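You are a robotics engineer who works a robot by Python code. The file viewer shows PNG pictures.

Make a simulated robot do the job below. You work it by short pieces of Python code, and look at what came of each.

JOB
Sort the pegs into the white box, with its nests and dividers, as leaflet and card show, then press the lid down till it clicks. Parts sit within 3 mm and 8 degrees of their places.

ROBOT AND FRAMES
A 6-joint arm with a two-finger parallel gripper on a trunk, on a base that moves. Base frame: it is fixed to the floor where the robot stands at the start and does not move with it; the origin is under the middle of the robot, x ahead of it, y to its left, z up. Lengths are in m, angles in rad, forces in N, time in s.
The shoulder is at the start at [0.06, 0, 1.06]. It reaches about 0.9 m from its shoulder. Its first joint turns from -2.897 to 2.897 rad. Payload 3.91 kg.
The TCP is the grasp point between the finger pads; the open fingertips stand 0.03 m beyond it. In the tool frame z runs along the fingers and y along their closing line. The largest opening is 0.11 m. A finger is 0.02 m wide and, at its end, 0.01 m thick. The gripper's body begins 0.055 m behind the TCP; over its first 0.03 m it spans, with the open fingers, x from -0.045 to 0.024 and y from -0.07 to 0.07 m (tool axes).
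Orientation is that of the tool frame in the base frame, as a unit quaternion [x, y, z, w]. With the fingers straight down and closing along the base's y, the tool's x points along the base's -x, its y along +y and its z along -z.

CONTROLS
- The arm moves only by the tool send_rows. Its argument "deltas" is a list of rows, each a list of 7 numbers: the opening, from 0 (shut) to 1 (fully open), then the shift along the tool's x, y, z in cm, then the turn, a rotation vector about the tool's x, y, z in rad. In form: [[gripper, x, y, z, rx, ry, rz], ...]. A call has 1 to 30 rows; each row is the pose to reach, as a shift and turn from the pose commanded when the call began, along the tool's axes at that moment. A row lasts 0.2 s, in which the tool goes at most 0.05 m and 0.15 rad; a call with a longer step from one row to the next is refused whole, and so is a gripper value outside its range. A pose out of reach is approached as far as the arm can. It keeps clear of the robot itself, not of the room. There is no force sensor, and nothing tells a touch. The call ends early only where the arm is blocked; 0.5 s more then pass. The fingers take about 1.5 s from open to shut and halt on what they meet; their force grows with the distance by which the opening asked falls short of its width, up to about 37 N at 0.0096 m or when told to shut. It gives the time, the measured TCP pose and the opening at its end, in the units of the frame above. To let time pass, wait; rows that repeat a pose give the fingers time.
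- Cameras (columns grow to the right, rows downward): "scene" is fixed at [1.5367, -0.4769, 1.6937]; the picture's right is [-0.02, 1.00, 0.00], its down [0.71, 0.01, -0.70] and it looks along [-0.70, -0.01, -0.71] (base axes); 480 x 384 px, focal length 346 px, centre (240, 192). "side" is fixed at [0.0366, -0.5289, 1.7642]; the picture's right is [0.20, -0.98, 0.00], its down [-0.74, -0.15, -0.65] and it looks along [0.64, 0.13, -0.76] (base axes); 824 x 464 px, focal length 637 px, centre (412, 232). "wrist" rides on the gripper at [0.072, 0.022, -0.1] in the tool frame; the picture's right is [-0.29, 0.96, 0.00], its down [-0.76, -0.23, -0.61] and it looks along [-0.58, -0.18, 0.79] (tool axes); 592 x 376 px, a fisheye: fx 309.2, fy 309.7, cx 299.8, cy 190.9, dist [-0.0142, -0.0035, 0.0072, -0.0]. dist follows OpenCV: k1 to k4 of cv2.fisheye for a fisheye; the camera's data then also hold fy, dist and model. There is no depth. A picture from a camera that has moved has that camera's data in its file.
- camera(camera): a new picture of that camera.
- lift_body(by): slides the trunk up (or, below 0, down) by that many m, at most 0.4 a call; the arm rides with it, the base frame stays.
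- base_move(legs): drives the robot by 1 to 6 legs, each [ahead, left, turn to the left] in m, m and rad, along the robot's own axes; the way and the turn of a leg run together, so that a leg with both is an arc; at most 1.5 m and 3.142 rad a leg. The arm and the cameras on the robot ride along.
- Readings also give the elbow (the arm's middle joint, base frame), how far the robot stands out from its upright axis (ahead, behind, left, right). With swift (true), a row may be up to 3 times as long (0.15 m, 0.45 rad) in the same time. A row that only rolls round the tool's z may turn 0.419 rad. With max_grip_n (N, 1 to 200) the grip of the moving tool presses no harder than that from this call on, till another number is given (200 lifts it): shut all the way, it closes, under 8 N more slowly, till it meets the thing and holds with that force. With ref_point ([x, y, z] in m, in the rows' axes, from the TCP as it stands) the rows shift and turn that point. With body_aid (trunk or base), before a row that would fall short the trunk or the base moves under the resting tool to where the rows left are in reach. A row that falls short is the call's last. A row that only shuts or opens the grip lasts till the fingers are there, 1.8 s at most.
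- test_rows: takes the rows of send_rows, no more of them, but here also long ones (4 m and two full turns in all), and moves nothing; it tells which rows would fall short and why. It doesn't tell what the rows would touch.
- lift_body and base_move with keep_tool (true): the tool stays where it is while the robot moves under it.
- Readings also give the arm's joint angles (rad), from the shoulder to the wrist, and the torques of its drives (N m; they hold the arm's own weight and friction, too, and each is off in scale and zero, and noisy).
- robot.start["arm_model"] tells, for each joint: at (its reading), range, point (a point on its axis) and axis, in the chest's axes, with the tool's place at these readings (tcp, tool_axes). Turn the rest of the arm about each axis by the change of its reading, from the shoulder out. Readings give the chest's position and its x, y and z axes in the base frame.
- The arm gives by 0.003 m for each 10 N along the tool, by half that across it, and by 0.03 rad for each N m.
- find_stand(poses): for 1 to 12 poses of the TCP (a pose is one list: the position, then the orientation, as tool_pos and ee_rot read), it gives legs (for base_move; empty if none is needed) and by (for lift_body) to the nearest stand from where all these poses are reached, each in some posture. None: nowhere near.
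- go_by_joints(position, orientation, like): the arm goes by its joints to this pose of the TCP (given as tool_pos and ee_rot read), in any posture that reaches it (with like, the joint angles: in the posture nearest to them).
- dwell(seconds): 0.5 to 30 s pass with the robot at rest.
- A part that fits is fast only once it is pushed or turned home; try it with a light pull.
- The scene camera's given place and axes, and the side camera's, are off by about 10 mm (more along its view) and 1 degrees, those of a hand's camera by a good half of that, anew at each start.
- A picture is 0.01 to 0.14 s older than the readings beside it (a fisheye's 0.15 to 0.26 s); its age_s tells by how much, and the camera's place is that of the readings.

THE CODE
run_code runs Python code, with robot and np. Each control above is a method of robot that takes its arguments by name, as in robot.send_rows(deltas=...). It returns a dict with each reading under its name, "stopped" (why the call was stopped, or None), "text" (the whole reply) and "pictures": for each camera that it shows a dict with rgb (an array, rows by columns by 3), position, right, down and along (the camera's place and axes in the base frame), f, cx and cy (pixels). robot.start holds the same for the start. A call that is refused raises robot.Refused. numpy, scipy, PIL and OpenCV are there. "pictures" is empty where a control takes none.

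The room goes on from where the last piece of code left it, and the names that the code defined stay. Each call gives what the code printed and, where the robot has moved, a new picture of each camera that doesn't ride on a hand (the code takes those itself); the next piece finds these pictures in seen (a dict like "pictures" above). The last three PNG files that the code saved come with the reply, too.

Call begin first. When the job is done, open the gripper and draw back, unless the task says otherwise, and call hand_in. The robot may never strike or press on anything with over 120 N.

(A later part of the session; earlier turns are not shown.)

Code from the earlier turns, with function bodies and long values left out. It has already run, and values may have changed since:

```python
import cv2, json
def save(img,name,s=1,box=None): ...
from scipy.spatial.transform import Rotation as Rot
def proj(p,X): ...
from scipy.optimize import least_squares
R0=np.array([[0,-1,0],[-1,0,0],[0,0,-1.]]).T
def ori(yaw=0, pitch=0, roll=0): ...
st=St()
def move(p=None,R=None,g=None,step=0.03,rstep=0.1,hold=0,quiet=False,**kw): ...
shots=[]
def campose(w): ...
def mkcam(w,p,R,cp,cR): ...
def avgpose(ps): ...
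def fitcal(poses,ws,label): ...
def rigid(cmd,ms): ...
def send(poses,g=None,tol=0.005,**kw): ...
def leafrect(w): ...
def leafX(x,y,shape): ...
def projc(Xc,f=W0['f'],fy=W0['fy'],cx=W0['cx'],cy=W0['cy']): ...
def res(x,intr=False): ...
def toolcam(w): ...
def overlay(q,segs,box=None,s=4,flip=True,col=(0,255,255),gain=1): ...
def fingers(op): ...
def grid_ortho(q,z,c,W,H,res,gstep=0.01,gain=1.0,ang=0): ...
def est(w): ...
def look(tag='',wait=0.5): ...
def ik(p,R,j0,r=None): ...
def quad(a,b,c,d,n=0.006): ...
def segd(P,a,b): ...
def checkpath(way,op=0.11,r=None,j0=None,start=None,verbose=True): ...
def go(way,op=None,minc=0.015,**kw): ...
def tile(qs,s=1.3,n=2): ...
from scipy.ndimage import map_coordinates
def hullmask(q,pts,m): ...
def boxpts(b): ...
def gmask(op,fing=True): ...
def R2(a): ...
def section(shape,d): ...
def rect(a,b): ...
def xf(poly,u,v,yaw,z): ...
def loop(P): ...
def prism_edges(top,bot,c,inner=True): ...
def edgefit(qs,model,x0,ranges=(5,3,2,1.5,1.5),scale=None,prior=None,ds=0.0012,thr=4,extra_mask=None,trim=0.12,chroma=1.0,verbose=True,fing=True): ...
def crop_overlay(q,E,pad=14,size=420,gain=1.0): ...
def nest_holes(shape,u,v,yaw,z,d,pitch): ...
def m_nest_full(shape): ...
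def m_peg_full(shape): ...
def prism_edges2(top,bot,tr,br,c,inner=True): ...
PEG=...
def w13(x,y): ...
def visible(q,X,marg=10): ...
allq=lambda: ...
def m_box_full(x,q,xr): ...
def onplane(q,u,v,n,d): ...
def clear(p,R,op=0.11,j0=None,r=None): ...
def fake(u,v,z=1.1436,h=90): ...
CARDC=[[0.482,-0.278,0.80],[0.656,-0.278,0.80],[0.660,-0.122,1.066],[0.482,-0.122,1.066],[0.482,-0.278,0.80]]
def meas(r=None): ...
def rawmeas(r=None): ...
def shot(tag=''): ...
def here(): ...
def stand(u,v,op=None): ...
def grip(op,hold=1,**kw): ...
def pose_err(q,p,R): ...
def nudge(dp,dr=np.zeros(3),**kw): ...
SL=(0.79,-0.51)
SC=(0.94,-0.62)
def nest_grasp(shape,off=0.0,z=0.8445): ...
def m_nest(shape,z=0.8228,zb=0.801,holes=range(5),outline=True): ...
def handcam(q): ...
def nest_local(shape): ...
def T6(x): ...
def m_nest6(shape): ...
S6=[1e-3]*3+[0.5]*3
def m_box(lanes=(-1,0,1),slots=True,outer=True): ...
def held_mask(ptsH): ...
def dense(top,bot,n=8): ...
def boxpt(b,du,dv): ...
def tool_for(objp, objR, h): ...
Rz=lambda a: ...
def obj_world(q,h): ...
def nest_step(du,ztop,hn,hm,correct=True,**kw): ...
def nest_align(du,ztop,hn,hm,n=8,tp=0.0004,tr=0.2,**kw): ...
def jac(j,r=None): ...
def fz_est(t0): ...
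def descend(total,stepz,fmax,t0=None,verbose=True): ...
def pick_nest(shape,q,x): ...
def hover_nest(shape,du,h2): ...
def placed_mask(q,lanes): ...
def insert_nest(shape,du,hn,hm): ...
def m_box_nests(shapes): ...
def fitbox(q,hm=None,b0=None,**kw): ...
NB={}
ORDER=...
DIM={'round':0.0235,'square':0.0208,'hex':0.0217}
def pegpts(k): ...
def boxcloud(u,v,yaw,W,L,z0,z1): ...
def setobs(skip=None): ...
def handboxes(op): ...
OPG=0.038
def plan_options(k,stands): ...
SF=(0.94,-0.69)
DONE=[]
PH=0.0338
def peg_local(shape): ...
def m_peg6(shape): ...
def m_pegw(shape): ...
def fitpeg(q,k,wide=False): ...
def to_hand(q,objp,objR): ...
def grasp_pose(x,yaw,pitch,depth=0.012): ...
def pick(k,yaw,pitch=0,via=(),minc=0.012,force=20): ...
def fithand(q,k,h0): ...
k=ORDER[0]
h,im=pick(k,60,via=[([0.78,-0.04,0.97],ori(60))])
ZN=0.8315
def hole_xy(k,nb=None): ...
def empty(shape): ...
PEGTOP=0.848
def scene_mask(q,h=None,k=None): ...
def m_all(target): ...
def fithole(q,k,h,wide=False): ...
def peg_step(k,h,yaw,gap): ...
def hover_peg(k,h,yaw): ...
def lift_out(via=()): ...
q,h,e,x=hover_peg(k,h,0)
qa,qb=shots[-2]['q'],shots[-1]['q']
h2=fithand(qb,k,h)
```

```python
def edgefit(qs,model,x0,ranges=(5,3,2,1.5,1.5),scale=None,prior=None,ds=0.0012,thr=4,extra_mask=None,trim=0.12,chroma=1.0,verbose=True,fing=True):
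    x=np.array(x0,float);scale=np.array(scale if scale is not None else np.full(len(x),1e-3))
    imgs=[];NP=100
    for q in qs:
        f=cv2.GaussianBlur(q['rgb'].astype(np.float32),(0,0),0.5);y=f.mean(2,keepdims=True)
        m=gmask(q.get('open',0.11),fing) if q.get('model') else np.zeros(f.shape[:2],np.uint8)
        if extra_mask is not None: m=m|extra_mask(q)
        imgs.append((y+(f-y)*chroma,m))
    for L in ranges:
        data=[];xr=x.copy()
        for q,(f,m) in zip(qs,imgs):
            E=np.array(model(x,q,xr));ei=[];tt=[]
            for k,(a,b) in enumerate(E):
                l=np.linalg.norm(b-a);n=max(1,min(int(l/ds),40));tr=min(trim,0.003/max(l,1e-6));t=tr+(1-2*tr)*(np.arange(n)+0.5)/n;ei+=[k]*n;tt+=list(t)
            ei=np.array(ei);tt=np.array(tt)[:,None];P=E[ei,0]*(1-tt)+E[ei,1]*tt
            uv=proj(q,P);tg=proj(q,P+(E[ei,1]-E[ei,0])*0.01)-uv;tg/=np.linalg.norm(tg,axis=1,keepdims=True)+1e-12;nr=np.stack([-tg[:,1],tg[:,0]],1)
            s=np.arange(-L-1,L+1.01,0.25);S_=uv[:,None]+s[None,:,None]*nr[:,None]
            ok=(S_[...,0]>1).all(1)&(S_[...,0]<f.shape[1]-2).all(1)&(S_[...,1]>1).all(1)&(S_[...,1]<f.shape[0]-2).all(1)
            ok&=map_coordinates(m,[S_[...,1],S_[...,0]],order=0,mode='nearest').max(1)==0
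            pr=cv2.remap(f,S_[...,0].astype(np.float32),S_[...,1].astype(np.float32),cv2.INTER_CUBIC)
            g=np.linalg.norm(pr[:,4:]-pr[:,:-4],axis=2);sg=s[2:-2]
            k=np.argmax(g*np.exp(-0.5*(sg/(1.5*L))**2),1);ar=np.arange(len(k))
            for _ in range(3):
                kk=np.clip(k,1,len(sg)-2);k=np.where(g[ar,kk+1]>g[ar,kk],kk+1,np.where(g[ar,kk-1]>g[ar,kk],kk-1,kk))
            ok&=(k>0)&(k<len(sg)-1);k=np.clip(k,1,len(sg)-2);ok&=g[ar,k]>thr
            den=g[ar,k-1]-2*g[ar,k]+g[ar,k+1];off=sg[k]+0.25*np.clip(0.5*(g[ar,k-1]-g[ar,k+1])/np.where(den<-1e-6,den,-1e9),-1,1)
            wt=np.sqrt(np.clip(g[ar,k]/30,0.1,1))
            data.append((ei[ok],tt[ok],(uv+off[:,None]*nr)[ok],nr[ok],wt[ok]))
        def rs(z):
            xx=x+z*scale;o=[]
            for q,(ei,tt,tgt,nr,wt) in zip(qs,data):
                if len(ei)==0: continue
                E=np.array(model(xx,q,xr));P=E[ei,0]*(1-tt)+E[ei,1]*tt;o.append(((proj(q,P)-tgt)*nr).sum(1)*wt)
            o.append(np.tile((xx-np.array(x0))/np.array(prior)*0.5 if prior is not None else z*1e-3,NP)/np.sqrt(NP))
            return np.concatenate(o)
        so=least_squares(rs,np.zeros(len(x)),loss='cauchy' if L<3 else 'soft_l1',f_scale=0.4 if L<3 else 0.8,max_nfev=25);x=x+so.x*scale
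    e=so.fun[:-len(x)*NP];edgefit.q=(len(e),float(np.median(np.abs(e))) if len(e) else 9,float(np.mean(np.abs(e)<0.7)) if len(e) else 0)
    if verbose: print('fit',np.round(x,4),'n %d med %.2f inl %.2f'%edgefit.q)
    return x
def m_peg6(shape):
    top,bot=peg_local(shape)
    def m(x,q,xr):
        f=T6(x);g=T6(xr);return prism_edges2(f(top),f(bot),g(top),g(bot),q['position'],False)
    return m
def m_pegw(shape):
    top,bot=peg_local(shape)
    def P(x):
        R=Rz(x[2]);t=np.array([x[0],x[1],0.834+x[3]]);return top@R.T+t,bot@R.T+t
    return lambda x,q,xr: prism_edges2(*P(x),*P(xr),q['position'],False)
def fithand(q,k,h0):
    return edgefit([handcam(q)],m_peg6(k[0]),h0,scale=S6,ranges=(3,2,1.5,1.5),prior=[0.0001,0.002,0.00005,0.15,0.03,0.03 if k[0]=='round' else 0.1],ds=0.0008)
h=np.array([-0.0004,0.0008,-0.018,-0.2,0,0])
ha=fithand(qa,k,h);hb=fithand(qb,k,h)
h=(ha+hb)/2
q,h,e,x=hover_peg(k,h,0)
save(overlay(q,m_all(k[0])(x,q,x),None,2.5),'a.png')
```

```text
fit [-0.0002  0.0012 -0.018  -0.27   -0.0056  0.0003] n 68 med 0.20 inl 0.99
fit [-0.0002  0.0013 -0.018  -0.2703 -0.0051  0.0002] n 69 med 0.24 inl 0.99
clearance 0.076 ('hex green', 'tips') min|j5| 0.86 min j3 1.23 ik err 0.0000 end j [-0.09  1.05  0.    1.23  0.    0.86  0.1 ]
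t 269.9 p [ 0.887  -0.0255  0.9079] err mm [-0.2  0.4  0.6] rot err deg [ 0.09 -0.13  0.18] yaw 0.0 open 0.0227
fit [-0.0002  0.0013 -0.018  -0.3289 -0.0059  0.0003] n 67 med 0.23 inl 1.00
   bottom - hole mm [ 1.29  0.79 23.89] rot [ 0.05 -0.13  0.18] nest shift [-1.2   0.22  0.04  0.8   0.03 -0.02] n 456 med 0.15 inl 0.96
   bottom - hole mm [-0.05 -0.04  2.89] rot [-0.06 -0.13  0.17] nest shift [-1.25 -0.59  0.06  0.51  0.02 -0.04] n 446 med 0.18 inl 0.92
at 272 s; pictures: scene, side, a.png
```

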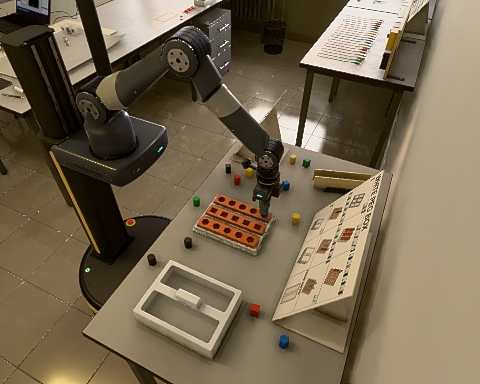

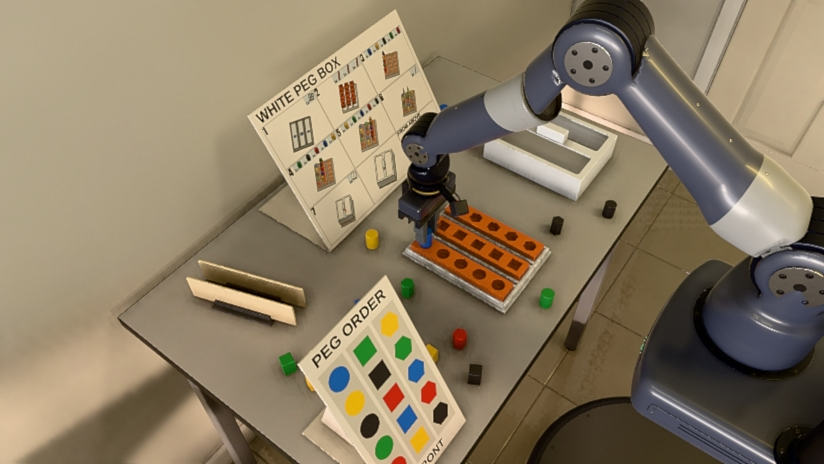

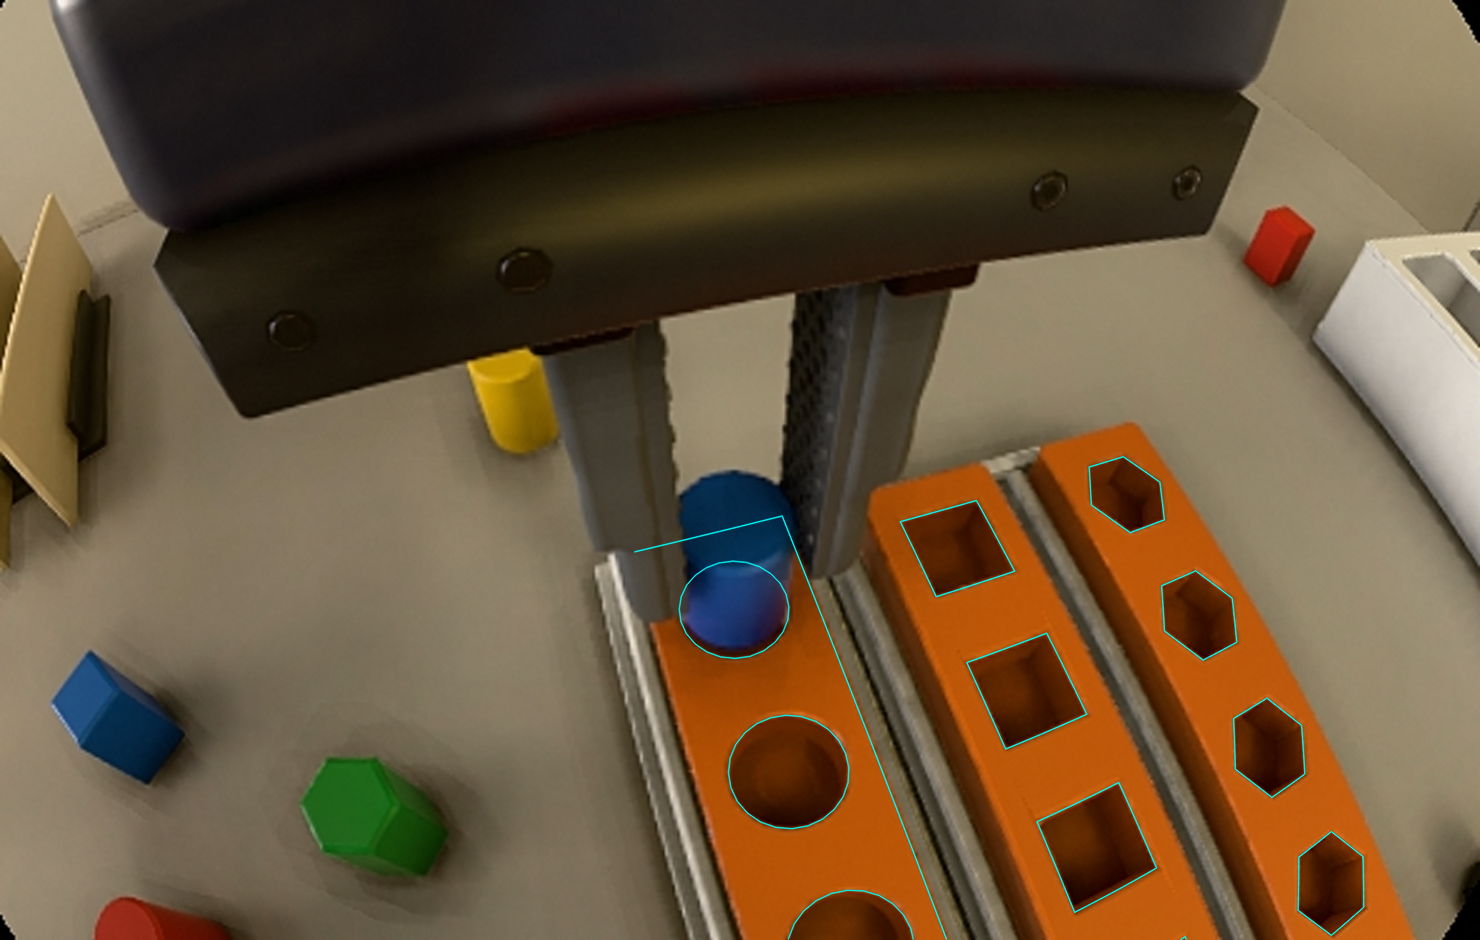

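```python
t0=st.r['joint torques']
f,d=descend(0.024,0.002,5,t0)
q,e,dp,dr,x=peg_step(k,h,0,-0.016);h2=fithand(q,k,h)
save(q['rgb'][::-1,::-1],'a.png',2)
```

```text
z 0.8839 lag -0.5 mm  F 0.8 [-0.25, -31.11, -0.81, -7.99, 0.16, 0.17, 0.06]
   z 0.8822 lag -0.2 mm  F 1.2 [0.18, -30.99, -0.86, -7.7, 0.16, -0.02, 0.05]
   z 0.8813 lag 0.9 mm  F 1.3 [0.26, -30.95, -0.85, -7.68, 0.17, -0.02, 0.03]
   z 0.8791 lag 0.7 mm  F 0.7 [0.44, -31.36, -0.95, -7.67, 0.17, -0.02, 0.05]
   z 0.8762 lag -0.2 mm  F 0.9 [-0.2, -31.12, -0.89, -7.85, 0.16, 0.17, 0.06]
   z 0.8748 lag 0.4 mm  F 0.6 [0.29, -31.38, -0.89, -7.65, 0.15, -0.04, 0.03]
   z 0.8725 lag 0.1 mm  F 0.4 [0.35, -31.51, -0.85, -7.64, 0.16, -0.03, 0.04]
   z 0.8707 lag 0.3 mm  F 0.3 [0.55, -31.58, -0.82, -7.68, 0.27, 0.16, 0.0]
   z 0.8707 lag 2.3 mm  F 7.2 [0.51, -27.61, -0.85, -6.76, 0.28, -0.05, 0.02]
   bottom - hole mm [  0.2  -0.4 -13.4] rot [-0.02 -0.11  0.19] nest shift [-1.28 -0.42  0.01  0.69  0.1   0.44] n 445 med 0.18 inl 0.93
fit [-0.0001  0.0014 -0.018  -0.3139 -0.0089  0.0005] n 41 med 0.50 inl 0.63
at 278 s; pictures: scene, side, a.png
```

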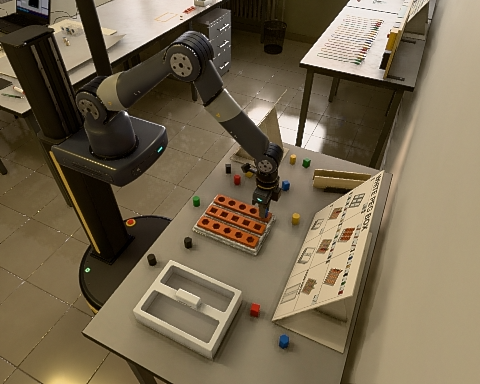

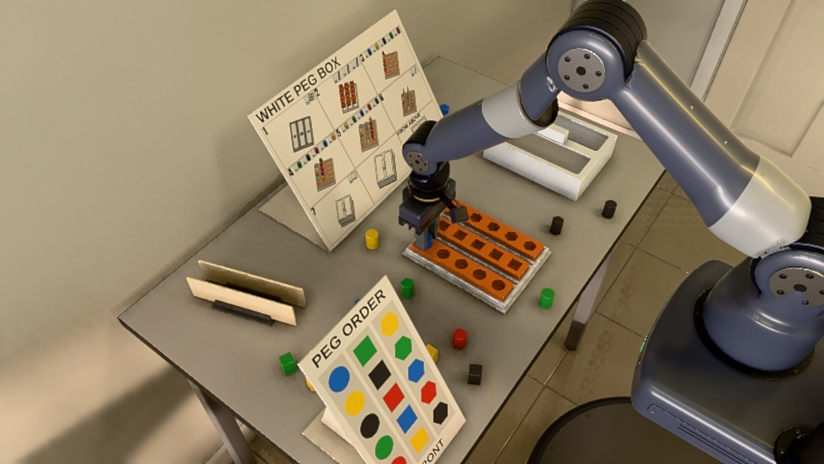

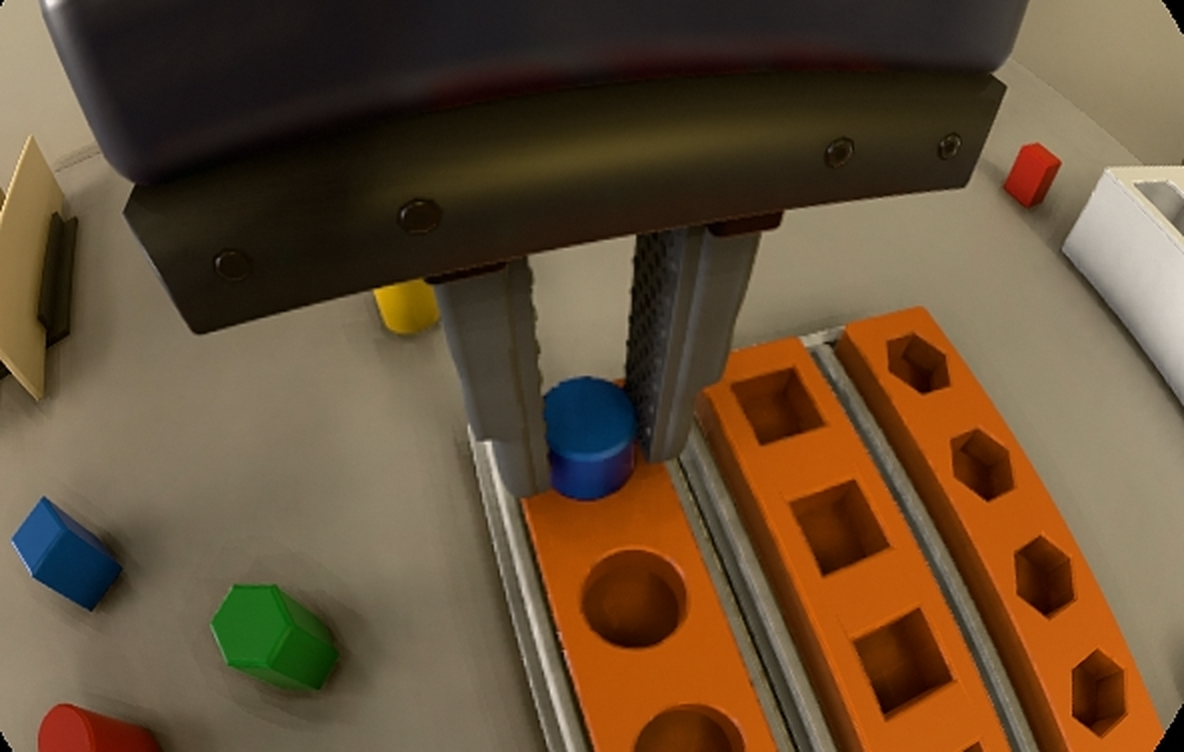

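```python
def holefloor(depth):
    E=[]
    for s in ('square','hex'):
        E+=list(m_nest(s,ZN+x[3]-depth,0.821,holes=range(4),outline=False)([NB[s][0]+x[0],NB[s][1]+x[1],NB[s][2]],q,None))
    return E
ims=[overlay(q,E_,(70,50,250,215),4,gain=2.0) for E_ in ([],holefloor(0.0138))]
save(np.hstack(ims),'a.png')
f,d=descend(0.003,0.0015,16,t0)
```

```text
z 0.8707 lag 3.8 mm  F 10.2 [0.32, -25.91, -0.89, -6.3, 0.19, -0.27, 0.02]
   z 0.8707 lag 5.3 mm  F 15.7 [0.24, -22.84, -0.91, -5.44, 0.18, -0.49, 0.05]
at 278 s; pictures: scene, side, a.png
```

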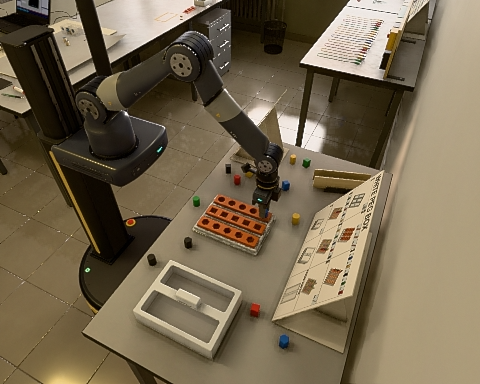

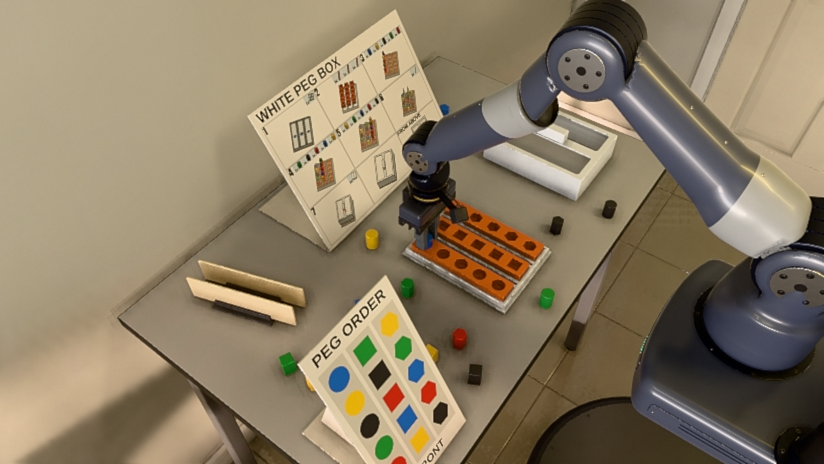

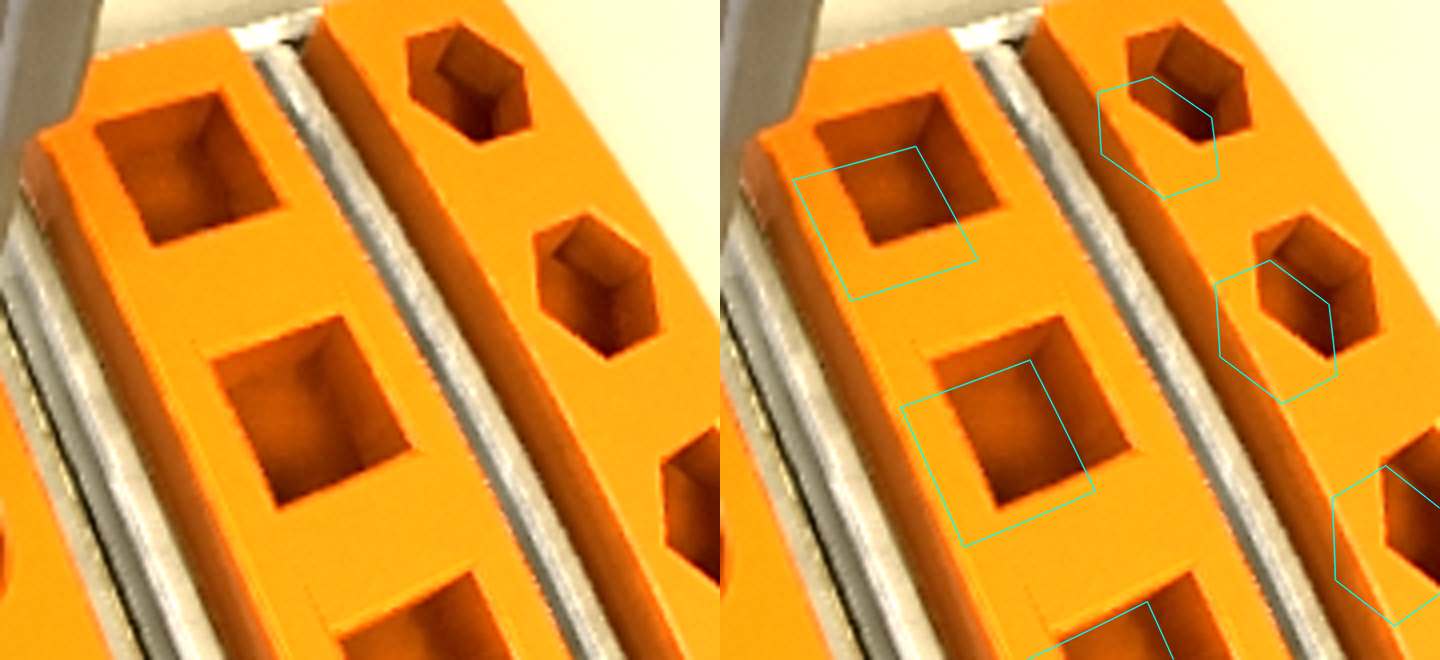

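```python
PEGTOP=0.852
def release(k):
    pm,_=meas();lag=pm[2]-st.p[2]
    move(st.p+[0,0,max(lag-0.0003,0)],quiet=True,tol=0.02)
    grip(DIM[k[0]]+0.009);nudge([0,0,0.025],step=0.008)
    DONE.append(k);setobs()
def insert_peg(k,h,yaw):
    q,h,e,x=hover_peg(k,h,yaw)
    t0=st.r['joint torques']
    f,d=descend(0.014,0.002,4.5,t0,verbose=False)
    if f>4.5:
        print('early contact',f,d);raise RuntimeError('early contact')
    f,d=descend(0.008,0.0015,6,t0,verbose=False)
    q,e,dp,dr,x=peg_step(k,h,yaw,-0.0135);print('   force %.1f'%f)
    assert f>6 and abs(e[2]+0.0135)<0.0012,'not at the floor'
    release(k)
    q=look();go([(np.array([st.p[0],st.p[1],0.96]),st.R)],g=OPG/0.11)
    return q
release(k);go([(np.array([st.p[0],st.p[1],0.96]),st.R)],g=OPG/0.11)
k=ORDER[1]
h,im=pick(k,0);save(im,'a.png')
lift_out()
q=insert_peg(k,h,0);save(q['rgb'][::-1,::-1],'b.png',2)
```

```text
clearance 0.074 ('hex green', 'tips') min|j5| 0.86 min j3 1.24 ik err 0.0000 end j [-0.1   0.94  0.    1.24  0.    0.95  0.1 ]
t 281.7 p [ 0.887  -0.0262  0.9602] err mm [0.8 0.3 0.2] rot err deg [-0.2  -0.08  0.04] yaw -0.2 open 0.0378
clearance 0.044 ('leaflet', 'tips') min|j5| 0.99 min j3 0.64 ik err 0.0000 end j [-0.15  1.4   0.    0.64  0.    1.1   0.15]
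fit [0.8439 0.0729 0.0013 0.0004] n 136 med 0.48 inl 0.76
fit [0.8438 0.0725 0.0052 0.0005] n 136 med 0.48 inl 0.71
fit [0.844  0.0723 0.0072 0.0003] n 131 med 0.48 inl 0.73
before closing, peg in hand [-0.0003 -0.0007 -0.0189  0.0884  0.0208 -0.274 ]
opening 0.0228
fit [-0.0002 -0.0001 -0.0189  0.0244 -0.0073  0.0004] n 72 med 0.51 inl 0.71
clearance 0.062 ('leaflet', 'tips') min|j5| 1.14 min j3 0.67 ik err 0.0000 end j [-0.15  1.21  0.    0.68  0.    1.25  0.14]
t 291.1 p [0.8451 0.0729 0.961 ] err mm [0.3 0.2 1. ] rot err deg [-0.23 -0.15  0.16] yaw 0.3 open 0.0228
clearance 0.075 ('hex green', 'tips') min|j5| 0.77 min j3 0.80 ik err 0.0000 end j [-0.1   0.97  0.    1.39  0.    0.77  0.11]
t 293.3 p [ 0.8862 -0.0645  0.909 ] err mm [-0.8 -0.   0.8] rot err deg [-0.16 -0.12 -0.1 ] yaw -0.2 open 0.0228
fit [-0.     -0.0003 -0.0189 -0.0371 -0.0122  0.0007] n 66 med 0.39 inl 0.74
   bottom - hole mm [ 0.59 -0.08 24.55] rot [-0.18 -0.13 -0.15] nest shift [-1.23 -0.1   0.06  0.24 -0.18  0.29] n 518 med 0.15 inl 0.95
   bottom - hole mm [0.22 0.16 2.25] rot [ 0.12  0.02 -0.17] nest shift [-0.81  0.15  0.06  0.62 -0.19  0.26] n 497 med 0.18 inl 0.95
   bottom - hole mm [  0.43   0.55 -14.81] rot [ 0.18 -0.02 -0.09] nest shift [ 0.21 -0.37  0.03  1.04 -0.35  0.6 ] n 498 med 0.20 inl 0.93
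   force 10.4
Traceback (most recent call last):
  File "code44", line 24, in <module>
    q=insert_peg(k,h,0);save(q['rgb'][::-1,::-1],'b.png',2)
  File "code44", line 16, in insert_peg
    assert f>6 and abs(e[2]+0.0135)<0.0012,'not at the floor'
           ^^^^^^^^^^^^^^^^^^^^^^^^^^^^^^^
AssertionError: not at the floor
at 302 s; pictures: scene, side, a.png
```

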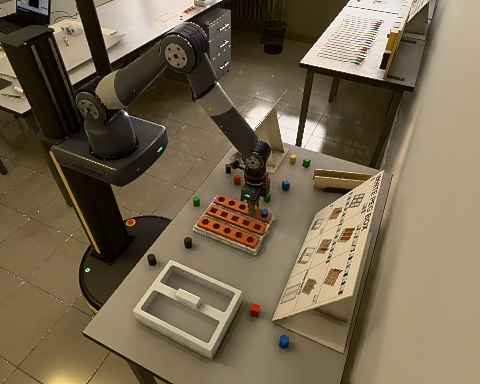

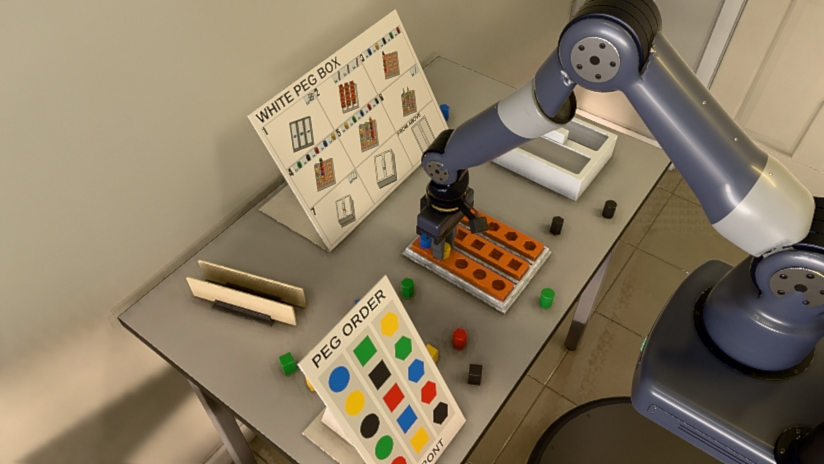

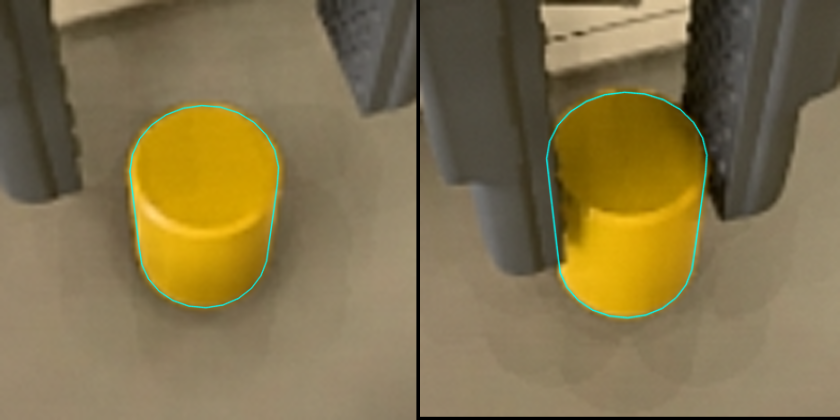

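```python
def insert_peg(k,h,yaw):
    q,h,e,x=hover_peg(k,h,yaw)
    t0=st.r['joint torques']
    f,d=descend(0.014,0.002,4.5,t0,verbose=False)
    if f>4.5:
        print('early contact',f,d);raise RuntimeError('early contact')
    f,d=descend(0.008,0.0015,6,t0,verbose=False)
    q,e,dp,dr,x=peg_step(k,h,yaw,-0.014);print('   force %.1f'%f)
    assert f>6 and abs(e[2]+0.014)<0.0018,'not at the floor'
    release(k)
    q=look();go([(np.array([st.p[0],st.p[1],0.96]),st.R)],g=OPG/0.11)
    return q
release(k);go([(np.array([st.p[0],st.p[1],0.96]),st.R)],g=OPG/0.11)
k=ORDER[2]
h,im=pick(k,0,via=[([1.05,-0.2,0.97],ori(0))]);save(im,'a.png')
lift_out([([1.05,-0.2,0.97],ori(0))])
q=insert_peg(k,h,0);save(q['rgb'][::-1,::-1],'b.png',2)
```

```text
clearance 0.072 ('hex green', 'tips') min|j5| 0.78 min j3 1.39 ik err 0.0000 end j [-0.1   0.87  0.    1.39  0.    0.88  0.11]
t 304.9 p [ 0.8869 -0.0644  0.9596] err mm [ 0.3  0.1 -0.4] rot err deg [-0.01 -0.12 -0.15] yaw -0.2 open 0.0376
clearance 0.054 ('lid', 'motor') min|j5| 0.41 min j3 1.44 ik err 0.0000 end j [ 0.69  0.96  0.    1.77  0.    0.41 -0.69]
fit [ 1.1871 -0.2625 -0.004   0.0001] n 128 med 0.24 inl 0.88
fit [ 1.1872 -0.2626 -0.0049  0.0002] n 130 med 0.32 inl 0.88
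fit [ 1.1875 -0.262  -0.0064  0.0002] n 136 med 0.28 inl 0.92
before closing, peg in hand [-0.001  -0.     -0.0177 -0.0867  0.0029 -0.3307]
opening 0.0227
fit [-0.0001 -0.0003 -0.0177 -0.1873 -0.0101  0.0004] n 68 med 0.26 inl 0.93
clearance 0.058 ('lid', 'tips') min|j5| 0.49 min j3 1.79 ik err 0.0000 end j [ 0.3   0.63  0.    1.83  0.    0.67 -0.3 ]
t 319.6 p [ 1.0502 -0.1993  0.9707] err mm [0.2 0.7 0.7] rot err deg [-0.07  0.06  0.2 ] yaw 0.2 open 0.0227
clearance 0.084 ('hex green', 'tips') min|j5| 0.68 min j3 1.54 ik err 0.0000 end j [-0.11  0.91  0.    1.54  0.    0.68  0.12]
t 322.4 p [ 0.887  -0.1048  0.9063] err mm [ 0.1 -0.5 -0.6] rot err deg [-0.06  0.08 -0.06] yaw -0.2 open 0.0227
fit [-0.     -0.0002 -0.0177 -0.2766 -0.0124  0.0006] n 60 med 0.22 inl 0.93
   bottom - hole mm [ 1.14  0.73 23.85] rot [-0.09  0.06 -0.11] nest shift [-0.96 -0.7   0.04 -0.16 -0.37  0.6 ] n 519 med 0.17 inl 0.94
   bottom - hole mm [0.64 0.2  2.37] rot [-0.14  0.07 -0.22] nest shift [-0.76 -1.49  0.08  0.18 -0.33  0.42] n 485 med 0.19 inl 0.93
   bottom - hole mm [-0.32 -0.27  2.73] rot [-0.15  0.09 -0.18] nest shift [-0.92 -1.22  0.07 -0.32 -0.29  0.49] n 481 med 0.17 inl 0.93
   bottom - hole mm [  0.     0.33 -14.75] rot [-0.16  0.02 -0.19] nest shift [-0.26 -1.22  0.03 -0.08 -0.12  0.45] n 457 med 0.20 inl 0.92
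   force 10.4
clearance 0.082 ('hex green', 'tips') min|j5| 0.69 min j3 1.55 ik err 0.0000 end j [-0.12  0.79  0.    1.55 -0.    0.79  0.12]
t 335.5 p [ 0.8862 -0.1065  0.9595] err mm [ 0.6 -1.4 -0.5] rot err deg [0.22 0.27 0.25] yaw 0.3 open 0.0376
at 336 s; pictures: scene, side, a.png, b.png
```

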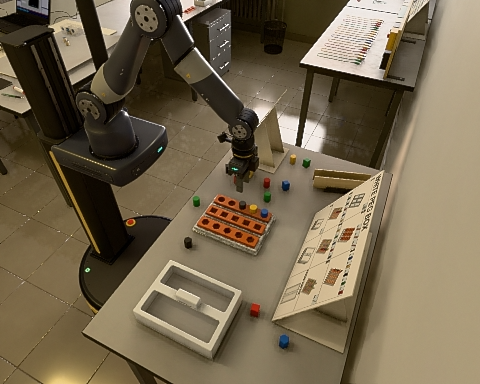

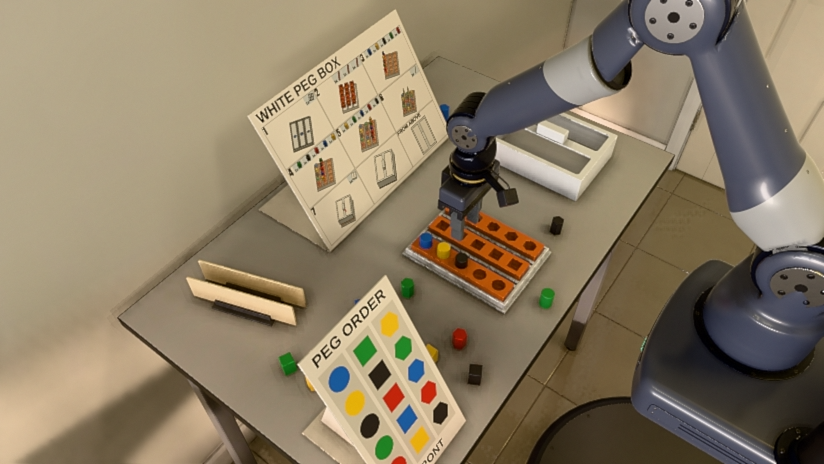

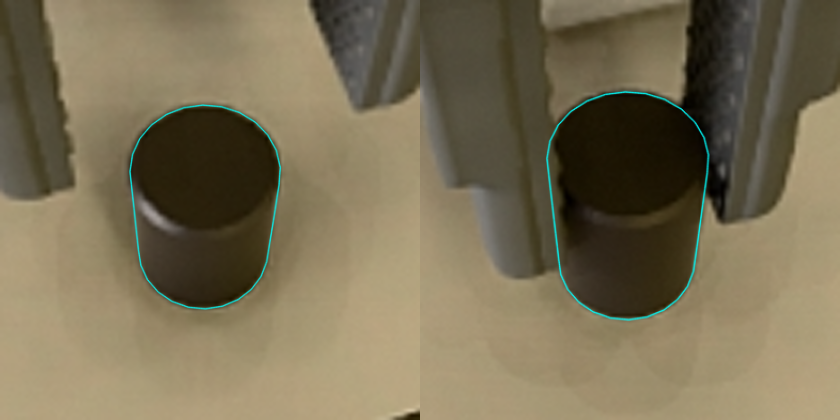

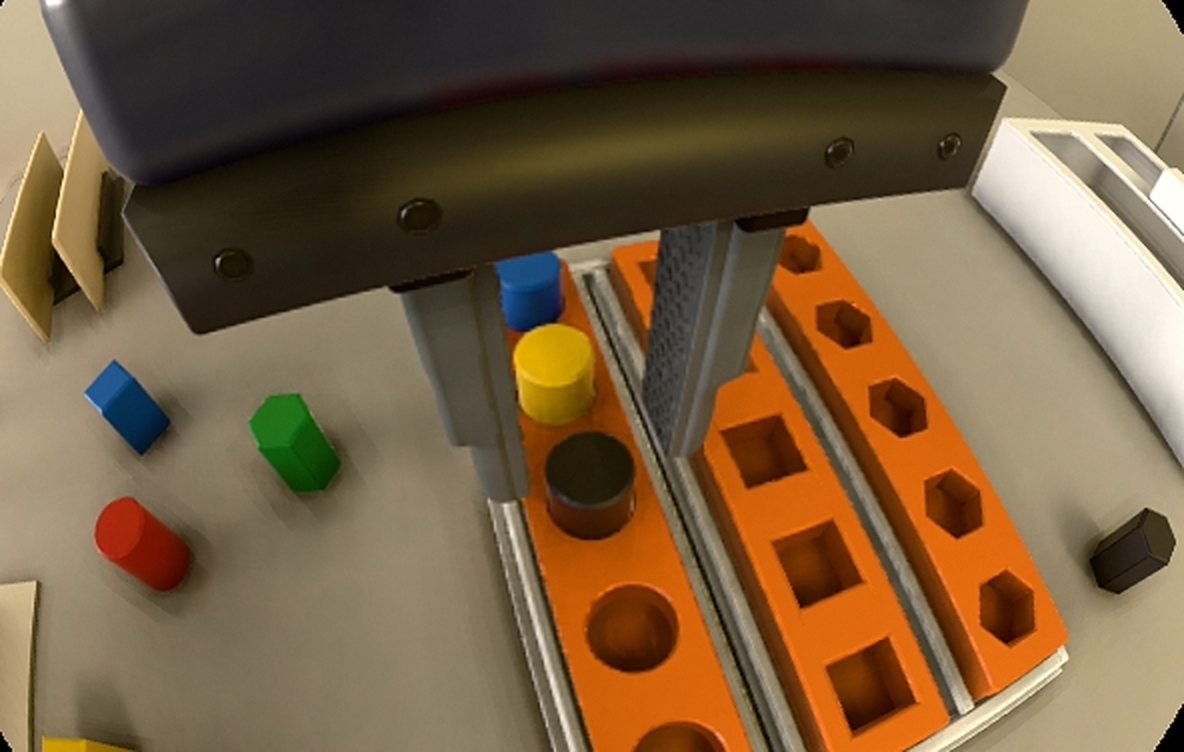

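```python
stand(*SF)
k=ORDER[3]
h,im1=pick(k,0)
lift_out()
q=insert_peg(k,h,0)
k=ORDER[4]
h,im2=pick(k,105,via=[([0.86,-0.12,0.97],ori(105))]);save(np.hstack([im1,im2]),'a.png')
lift_out([([0.86,-0.12,0.97],ori(105)),([0.88,-0.15,0.97],ori(0))])
q=insert_peg(k,h,0);save(q['rgb'][::-1,::-1],'b.png',2)
```

```text
base T [ 0.9403 -0.6896  1.1442] heading T 90.07763852506801 stopped None
clearance 0.126 ('hex black', 'body') min|j5| 0.35 min j3 1.62 ik err 0.0000 end j [-0.05  0.94  0.    1.85  0.    0.35  0.05]
fit [ 0.9214 -0.2662  0.0002  0.0002] n 135 med 0.26 inl 0.89
fit [ 0.9211 -0.2661  0.0027  0.0003] n 136 med 0.27 inl 0.91
fit [ 0.9214 -0.2668  0.0021 -0.    ] n 136 med 0.37 inl 0.85
before closing, peg in hand [ 0.     -0.0002 -0.0167  0.161   0.026   0.2818]
opening 0.0229
fit [-0.0004 -0.0007 -0.0167  0.1661 -0.0029 -0.    ] n 67 med 0.16 inl 0.96
clearance 0.143 ('hex black', 'tips') min|j5| 0.44 min j3 1.87 ik err 0.0000 end j [-0.05  0.64  0.    1.88  0.    0.63  0.05]
t 346.0 p [ 0.9212 -0.2659  0.9601] err mm [-0.  -0.6  0.1] rot err deg [-0.25 -0.15 -0.34] yaw -0.3 open 0.0229
clearance 0.107 ('hex green', 'tips') min|j5| 0.66 min j3 1.43 ik err 0.0000 end j [-0.11  0.96  0.    1.43  0.    0.76  0.11]
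t 348.3 p [ 0.8879 -0.1437  0.9046] err mm [ 0.8  0.1 -1.4] rot err deg [ 0.12 -0.01 -0.12] yaw -0.3 open 0.0229
fit [-0.0004 -0.0008 -0.0167  0.1355 -0.0034  0.    ] n 66 med 0.19 inl 0.92
   bottom - hole mm [ 1.28  0.92 22.42] rot [ 0.04 -0.02 -0.08] nest shift [-0.48 -0.87 -0.04  0.15  0.    0.5 ] n 395 med 0.16 inl 0.93
   bottom - hole mm [-0.52 -0.04  3.71] rot [ 0.1  -0.01 -0.07] nest shift [-0.91 -0.4  -0.03  0.57  0.07  0.56] n 359 med 0.19 inl 0.94
   bottom - hole mm [0.3  0.45 2.91] rot [ 0.09 -0.02 -0.1 ] nest shift [-0.18 -0.82  0.02  0.29  0.04  0.55] n 362 med 0.18 inl 0.92
   bottom - hole mm [ -0.13  -0.18 -12.64] rot [ 0.1  -0.02 -0.18] nest shift [-0.76 -0.84  0.08  0.24 -0.09  0.51] n 331 med 0.17 inl 0.95
   force 9.8
clearance 0.105 ('hex red', 'tips') min|j5| 0.76 min j3 1.43 ik err 0.0000 end j [-0.11  0.85  0.    1.43  0.    0.86  0.11]
t 360.6 p [ 0.8867 -0.1459  0.9591] err mm [ 0.3 -1.4 -0.9] rot err deg [ 0.01 -0.14 -0.19] yaw -0.3 open 0.0375
clearance 0.025 ('square blue', 'tips') min|j5| 0.87 min j3 0.95 ik err 0.0000 end j [-0.37  1.26  0.    0.95  0.    0.93 -1.46]
fit [ 0.7262 -0.0807 -0.0025  0.0002] n 136 med 0.16 inl 0.97
fit [ 0.7257 -0.0806 -0.0023  0.0003] n 136 med 0.22 inl 0.99
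fit [ 0.7262 -0.0804 -0.0009  0.0002] n 136 med 0.17 inl 0.93
before closing, peg in hand [-0.0011 -0.0002 -0.0177  0.0338  0.1464  0.0164]
opening 0.0228
fit [-0.0003 -0.0005 -0.0177  0.0416 -0.0054  0.0001] n 70 med 0.14 inl 1.00
clearance 0.028 ('card', 'motor') min|j5| 0.87 min j3 0.97 ik err 0.0000 end j [-0.12  0.82  0.    1.46  0.    0.87  0.12]
t 380.9 p [ 0.8802 -0.1506  0.969 ] err mm [ 0.2 -0.6 -1. ] rot err deg [-0.06 -0.04 -0.06] yaw -0.1 open 0.0228
clearance 0.102 ('hex red', 'tips') min|j5| 0.66 min j3 1.50 ik err 0.0000 end j [-0.12  0.89  0.    1.59  0.    0.66  0.12]
t 382.6 p [ 0.8863 -0.1858  0.9064] err mm [-0.5 -1.8 -0.6] rot err deg [-0.03 -0.07 -0.25] yaw -0.4 open 0.0228
fit [-0.0003 -0.0005 -0.0177 -0.0266 -0.0053  0.0002] n 65 med 0.15 inl 0.88
   bottom - hole mm [ 0.77 -0.59 23.66] rot [-0.14 -0.08 -0.38] nest shift [-1.22 -1.28  0.12 -0.05 -0.06  0.37] n 227 med 0.16 inl 0.96
   bottom - hole mm [ 0.28 -0.4   3.07] rot [0.2  0.1  0.24] nest shift [-0.41 -0.21  0.03 -0.09 -0.37 -0.  ] n 197 med 0.17 inl 0.99
   bottom - hole mm [ -0.17  -0.21 -13.36] rot [0.23 0.11 0.16] nest shift [-0.77 -0.02  0.11 -0.01 -0.17 -0.  ] n 176 med 0.19 inl 0.97
   force 10.0
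clearance 0.099 ('hex red', 'tips') min|j5| 0.67 min j3 1.58 ik err 0.0000 end j [-0.12  0.78  0.    1.58  0.    0.78  0.12]
t 394.3 p [ 0.8867 -0.1859  0.9596] err mm [ 0.3 -2.2 -0.4] rot err deg [-0.03 -0.   -0.04] yaw 0.1 open 0.0377
at 394 s; pictures: scene, side, a.png, b.png
```

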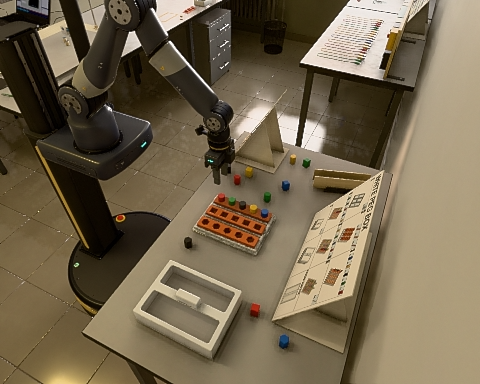

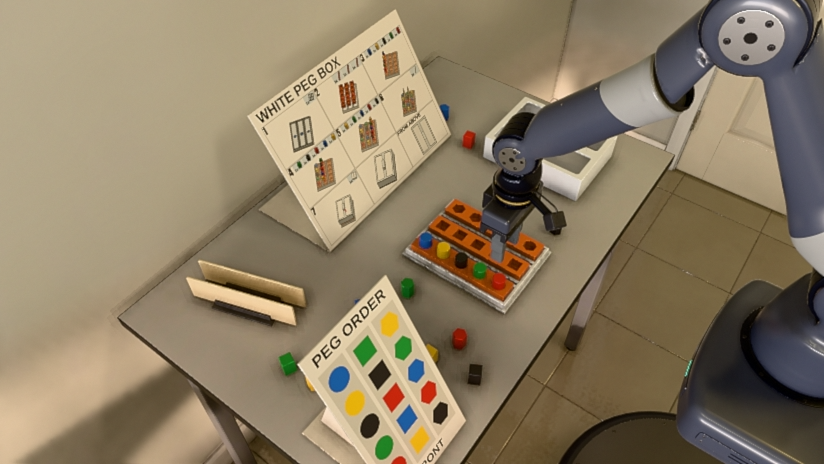

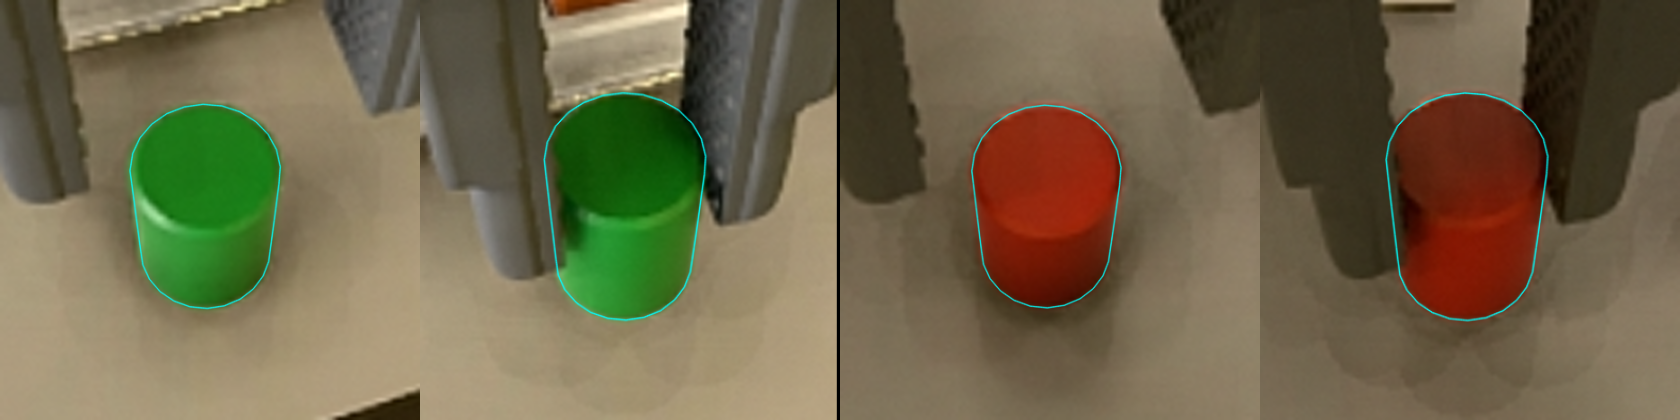

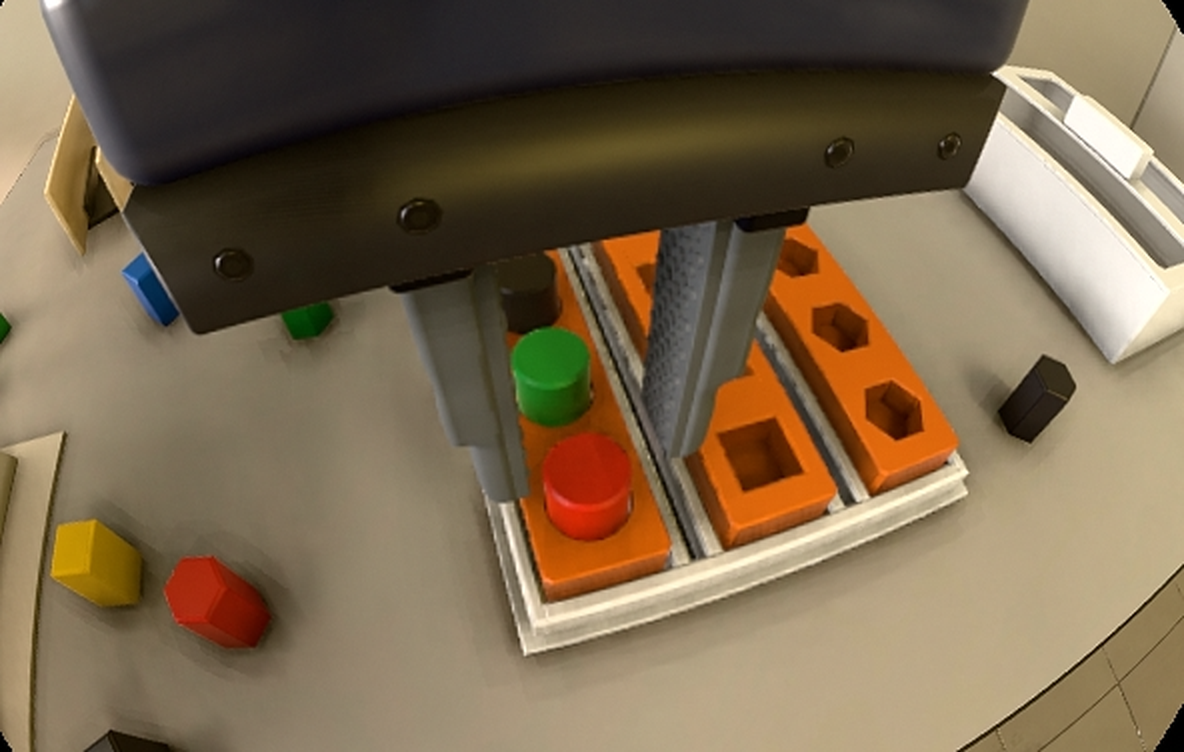

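```python
go([([0.88,-0.17,1.0],ori(0))]);stand(*SC)
qs=[]
for p,R in [([0.82,-0.17,1.03],ori(80,35)),([0.80,-0.20,0.97],ori(50,15))]:
    go([(p,R)],g=1.0,op=0.11);qs.append(look('card'))
save(np.vstack([overlay(q,[CARDC],None,1.8) for q in qs]),'a.png')
def options(k,S_,pitches=(0,10,15,20,25)):
    setobs(k);u,v,y=PEG[k];r=fake(*S_,1.1445)
    ys={'square':y+90*np.arange(-2,3),'hex':y+60*np.arange(-3,4)}[k[0]]
    for yw in ys:
        if abs(yw)>165: continue
        for pt in pitches:
            p,R=grasp_pose(np.array([u,v,y,0]),yw,pt)
            cs=[clear(p+[0,0,dz],R,0.035,[0,0.8,0,1.5,0,0.8,-np.radians(yw)],r) for dz in (0,0.035,0.07)]
            c=min([x[0] for x in cs]);j=cs[0][1]
            if c[0]>0.005: print(k,S_,'yaw %.0f pitch %d'%(yw,pt),round(float(c[0]),3),c[1:],np.round(j,2),round(max(x[2] for x in cs),4))
options(ORDER[5],SL,(0,))
options(ORDER[6],SC)
options(ORDER[9],SC)
```

```text
clearance 0.137 ('hex red', 'tips') min|j5| 0.82 min j3 1.52 ik err 0.0000 end j [-0.13  0.72  0.    1.52  0.    0.9   0.13]
t 395.2 p [ 0.8806 -0.1711  0.9995] err mm [ 0.6 -1.1 -0.5] rot err deg [0.03 0.06 0.  ] yaw 0.0 open 0.0377
base T [ 0.9391 -0.6192  1.1453] heading T 90.0724384213909 stopped None
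clearance 0.126 ('card', 'tips') min|j5| 0.65 min j3 1.60 ik err 0.0000 end j [-0.01  0.56  0.    1.86  0.88  0.82 -2.04]
t 400.1 p [ 0.8196 -0.171   1.0302] err mm [-0.4 -1.   0.2] rot err deg [ 0.29 -0.04  0.01] yaw 80.0 open 0.1097
clearance 0.095 ('card', 'tips') min|j5| 0.39 min j3 1.90 ik err 0.0000 end j [-0.29  0.59  0.    1.96  0.38  0.39 -0.92]
t 402.4 p [ 0.7998 -0.1996  0.9701] err mm [-0.2  0.4  0.1] rot err deg [ 0.06 -0.08  0.09] yaw 50.1 open 0.1097
('square', 'green') (0.79, -0.51) yaw -113 pitch 0 0.014 ('hex yellow', 'tips') [-0.47  1.14  0.    1.27  0.    0.74  2.45] 0.0
('square', 'green') (0.79, -0.51) yaw -23 pitch 0 0.026 ('hex yellow', 'tips') [-0.47  1.14  0.    1.27  0.    0.74  0.87] 0.0
('square', 'green') (0.79, -0.51) yaw 67 pitch 0 0.014 ('hex yellow', 'tips') [-0.47  1.14  0.    1.26  0.    0.74 -0.7 ] 0.0
('square', 'green') (0.79, -0.51) yaw 157 pitch 0 0.026 ('hex yellow', 'tips') [-0.47  1.14  0.    1.26  0.    0.74 -2.27] 0.0
('square', 'black') (0.94, -0.62) yaw -151 pitch 0 0.006 ('card', 'cam') [-0.61  0.96  0.    1.78  0.    0.4   3.25] 0.0
('square', 'black') (0.94, -0.62) yaw -61 pitch 0 0.011 ('card', 'body') [-0.61  0.96  0.    1.78  0.    0.4   1.68] 0.0
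('square', 'black') (0.94, -0.62) yaw 29 pitch 0 0.01 ('card', 'motor') [-0.61  0.96  0.    1.78  0.    0.4   0.11] 0.0
('square', 'black') (0.94, -0.62) yaw 29 pitch 10 0.027 ('hex red', 'tips') [-0.62  0.93  0.    1.91 -0.16  0.13  0.28] 0.0
('square', 'black') (0.94, -0.62) yaw 29 pitch 15 0.027 ('hex red', 'tips') [-0.63  0.93  0.    1.96  1.1  -0.04 -0.97] 0.0
('square', 'black') (0.94, -0.62) yaw 29 pitch 20 0.027 ('hex red', 'tips') [-0.64  0.94  0.    2.02  0.27 -0.17 -0.14] 0.0
('square', 'black') (0.94, -0.62) yaw 29 pitch 25 0.027 ('hex red', 'tips') [-0.65  0.97  0.    2.07  0.19 -0.33 -0.05] 0.0
('square', 'black') (0.94, -0.62) yaw 119 pitch 0 0.011 ('card', 'body') [-0.61  0.96  0.    1.77  0.    0.41 -1.46] 0.0
('square', 'black') (0.94, -0.62) yaw 119 pitch 10 0.02 ('card', 'motor') [-0.51  0.96  0.    1.78  0.43  0.43 -1.96] 0.0
('square', 'black') (0.94, -0.62) yaw 119 pitch 15 0.024 ('card', 'motor') [-0.46  0.97  0.    1.78  0.6   0.48 -2.16] 0.0
('square', 'black') (0.94, -0.62) yaw 119 pitch 20 0.03 ('card', 'motor') [-0.41  0.99  0.    1.77  0.73  0.54 -2.33] 0.0
('square', 'black') (0.94, -0.62) yaw 119 pitch 25 0.034 ('square yellow', 'fingers') [-0.36  1.01  0.    1.75  0.82  0.61 -2.45] 0.0
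('square', 'yellow') (0.94, -0.62) yaw 89 pitch 10 0.012 ('card', 'motor') [-0.47  1.03  0.    1.58  0.34  0.48 -1.38] 0.0
('square', 'yellow') (0.94, -0.62) yaw 89 pitch 15 0.02 ('card', 'motor') [-0.43  1.02  0.    1.61  0.56  0.46 -1.62] 0.0
('square', 'yellow') (0.94, -0.62) yaw 89 pitch 20 0.028 ('card', 'motor') [-0.38  1.03  0.    1.63  0.78  0.46 -1.87] 0.0
('square', 'yellow') (0.94, -0.62) yaw 89 pitch 25 0.03 ('hex red', 'tips') [-0.34  1.04  0.    1.65  0.99  0.49 -2.1 ] 0.0
at 403 s; pictures: scene, side, a.png
```

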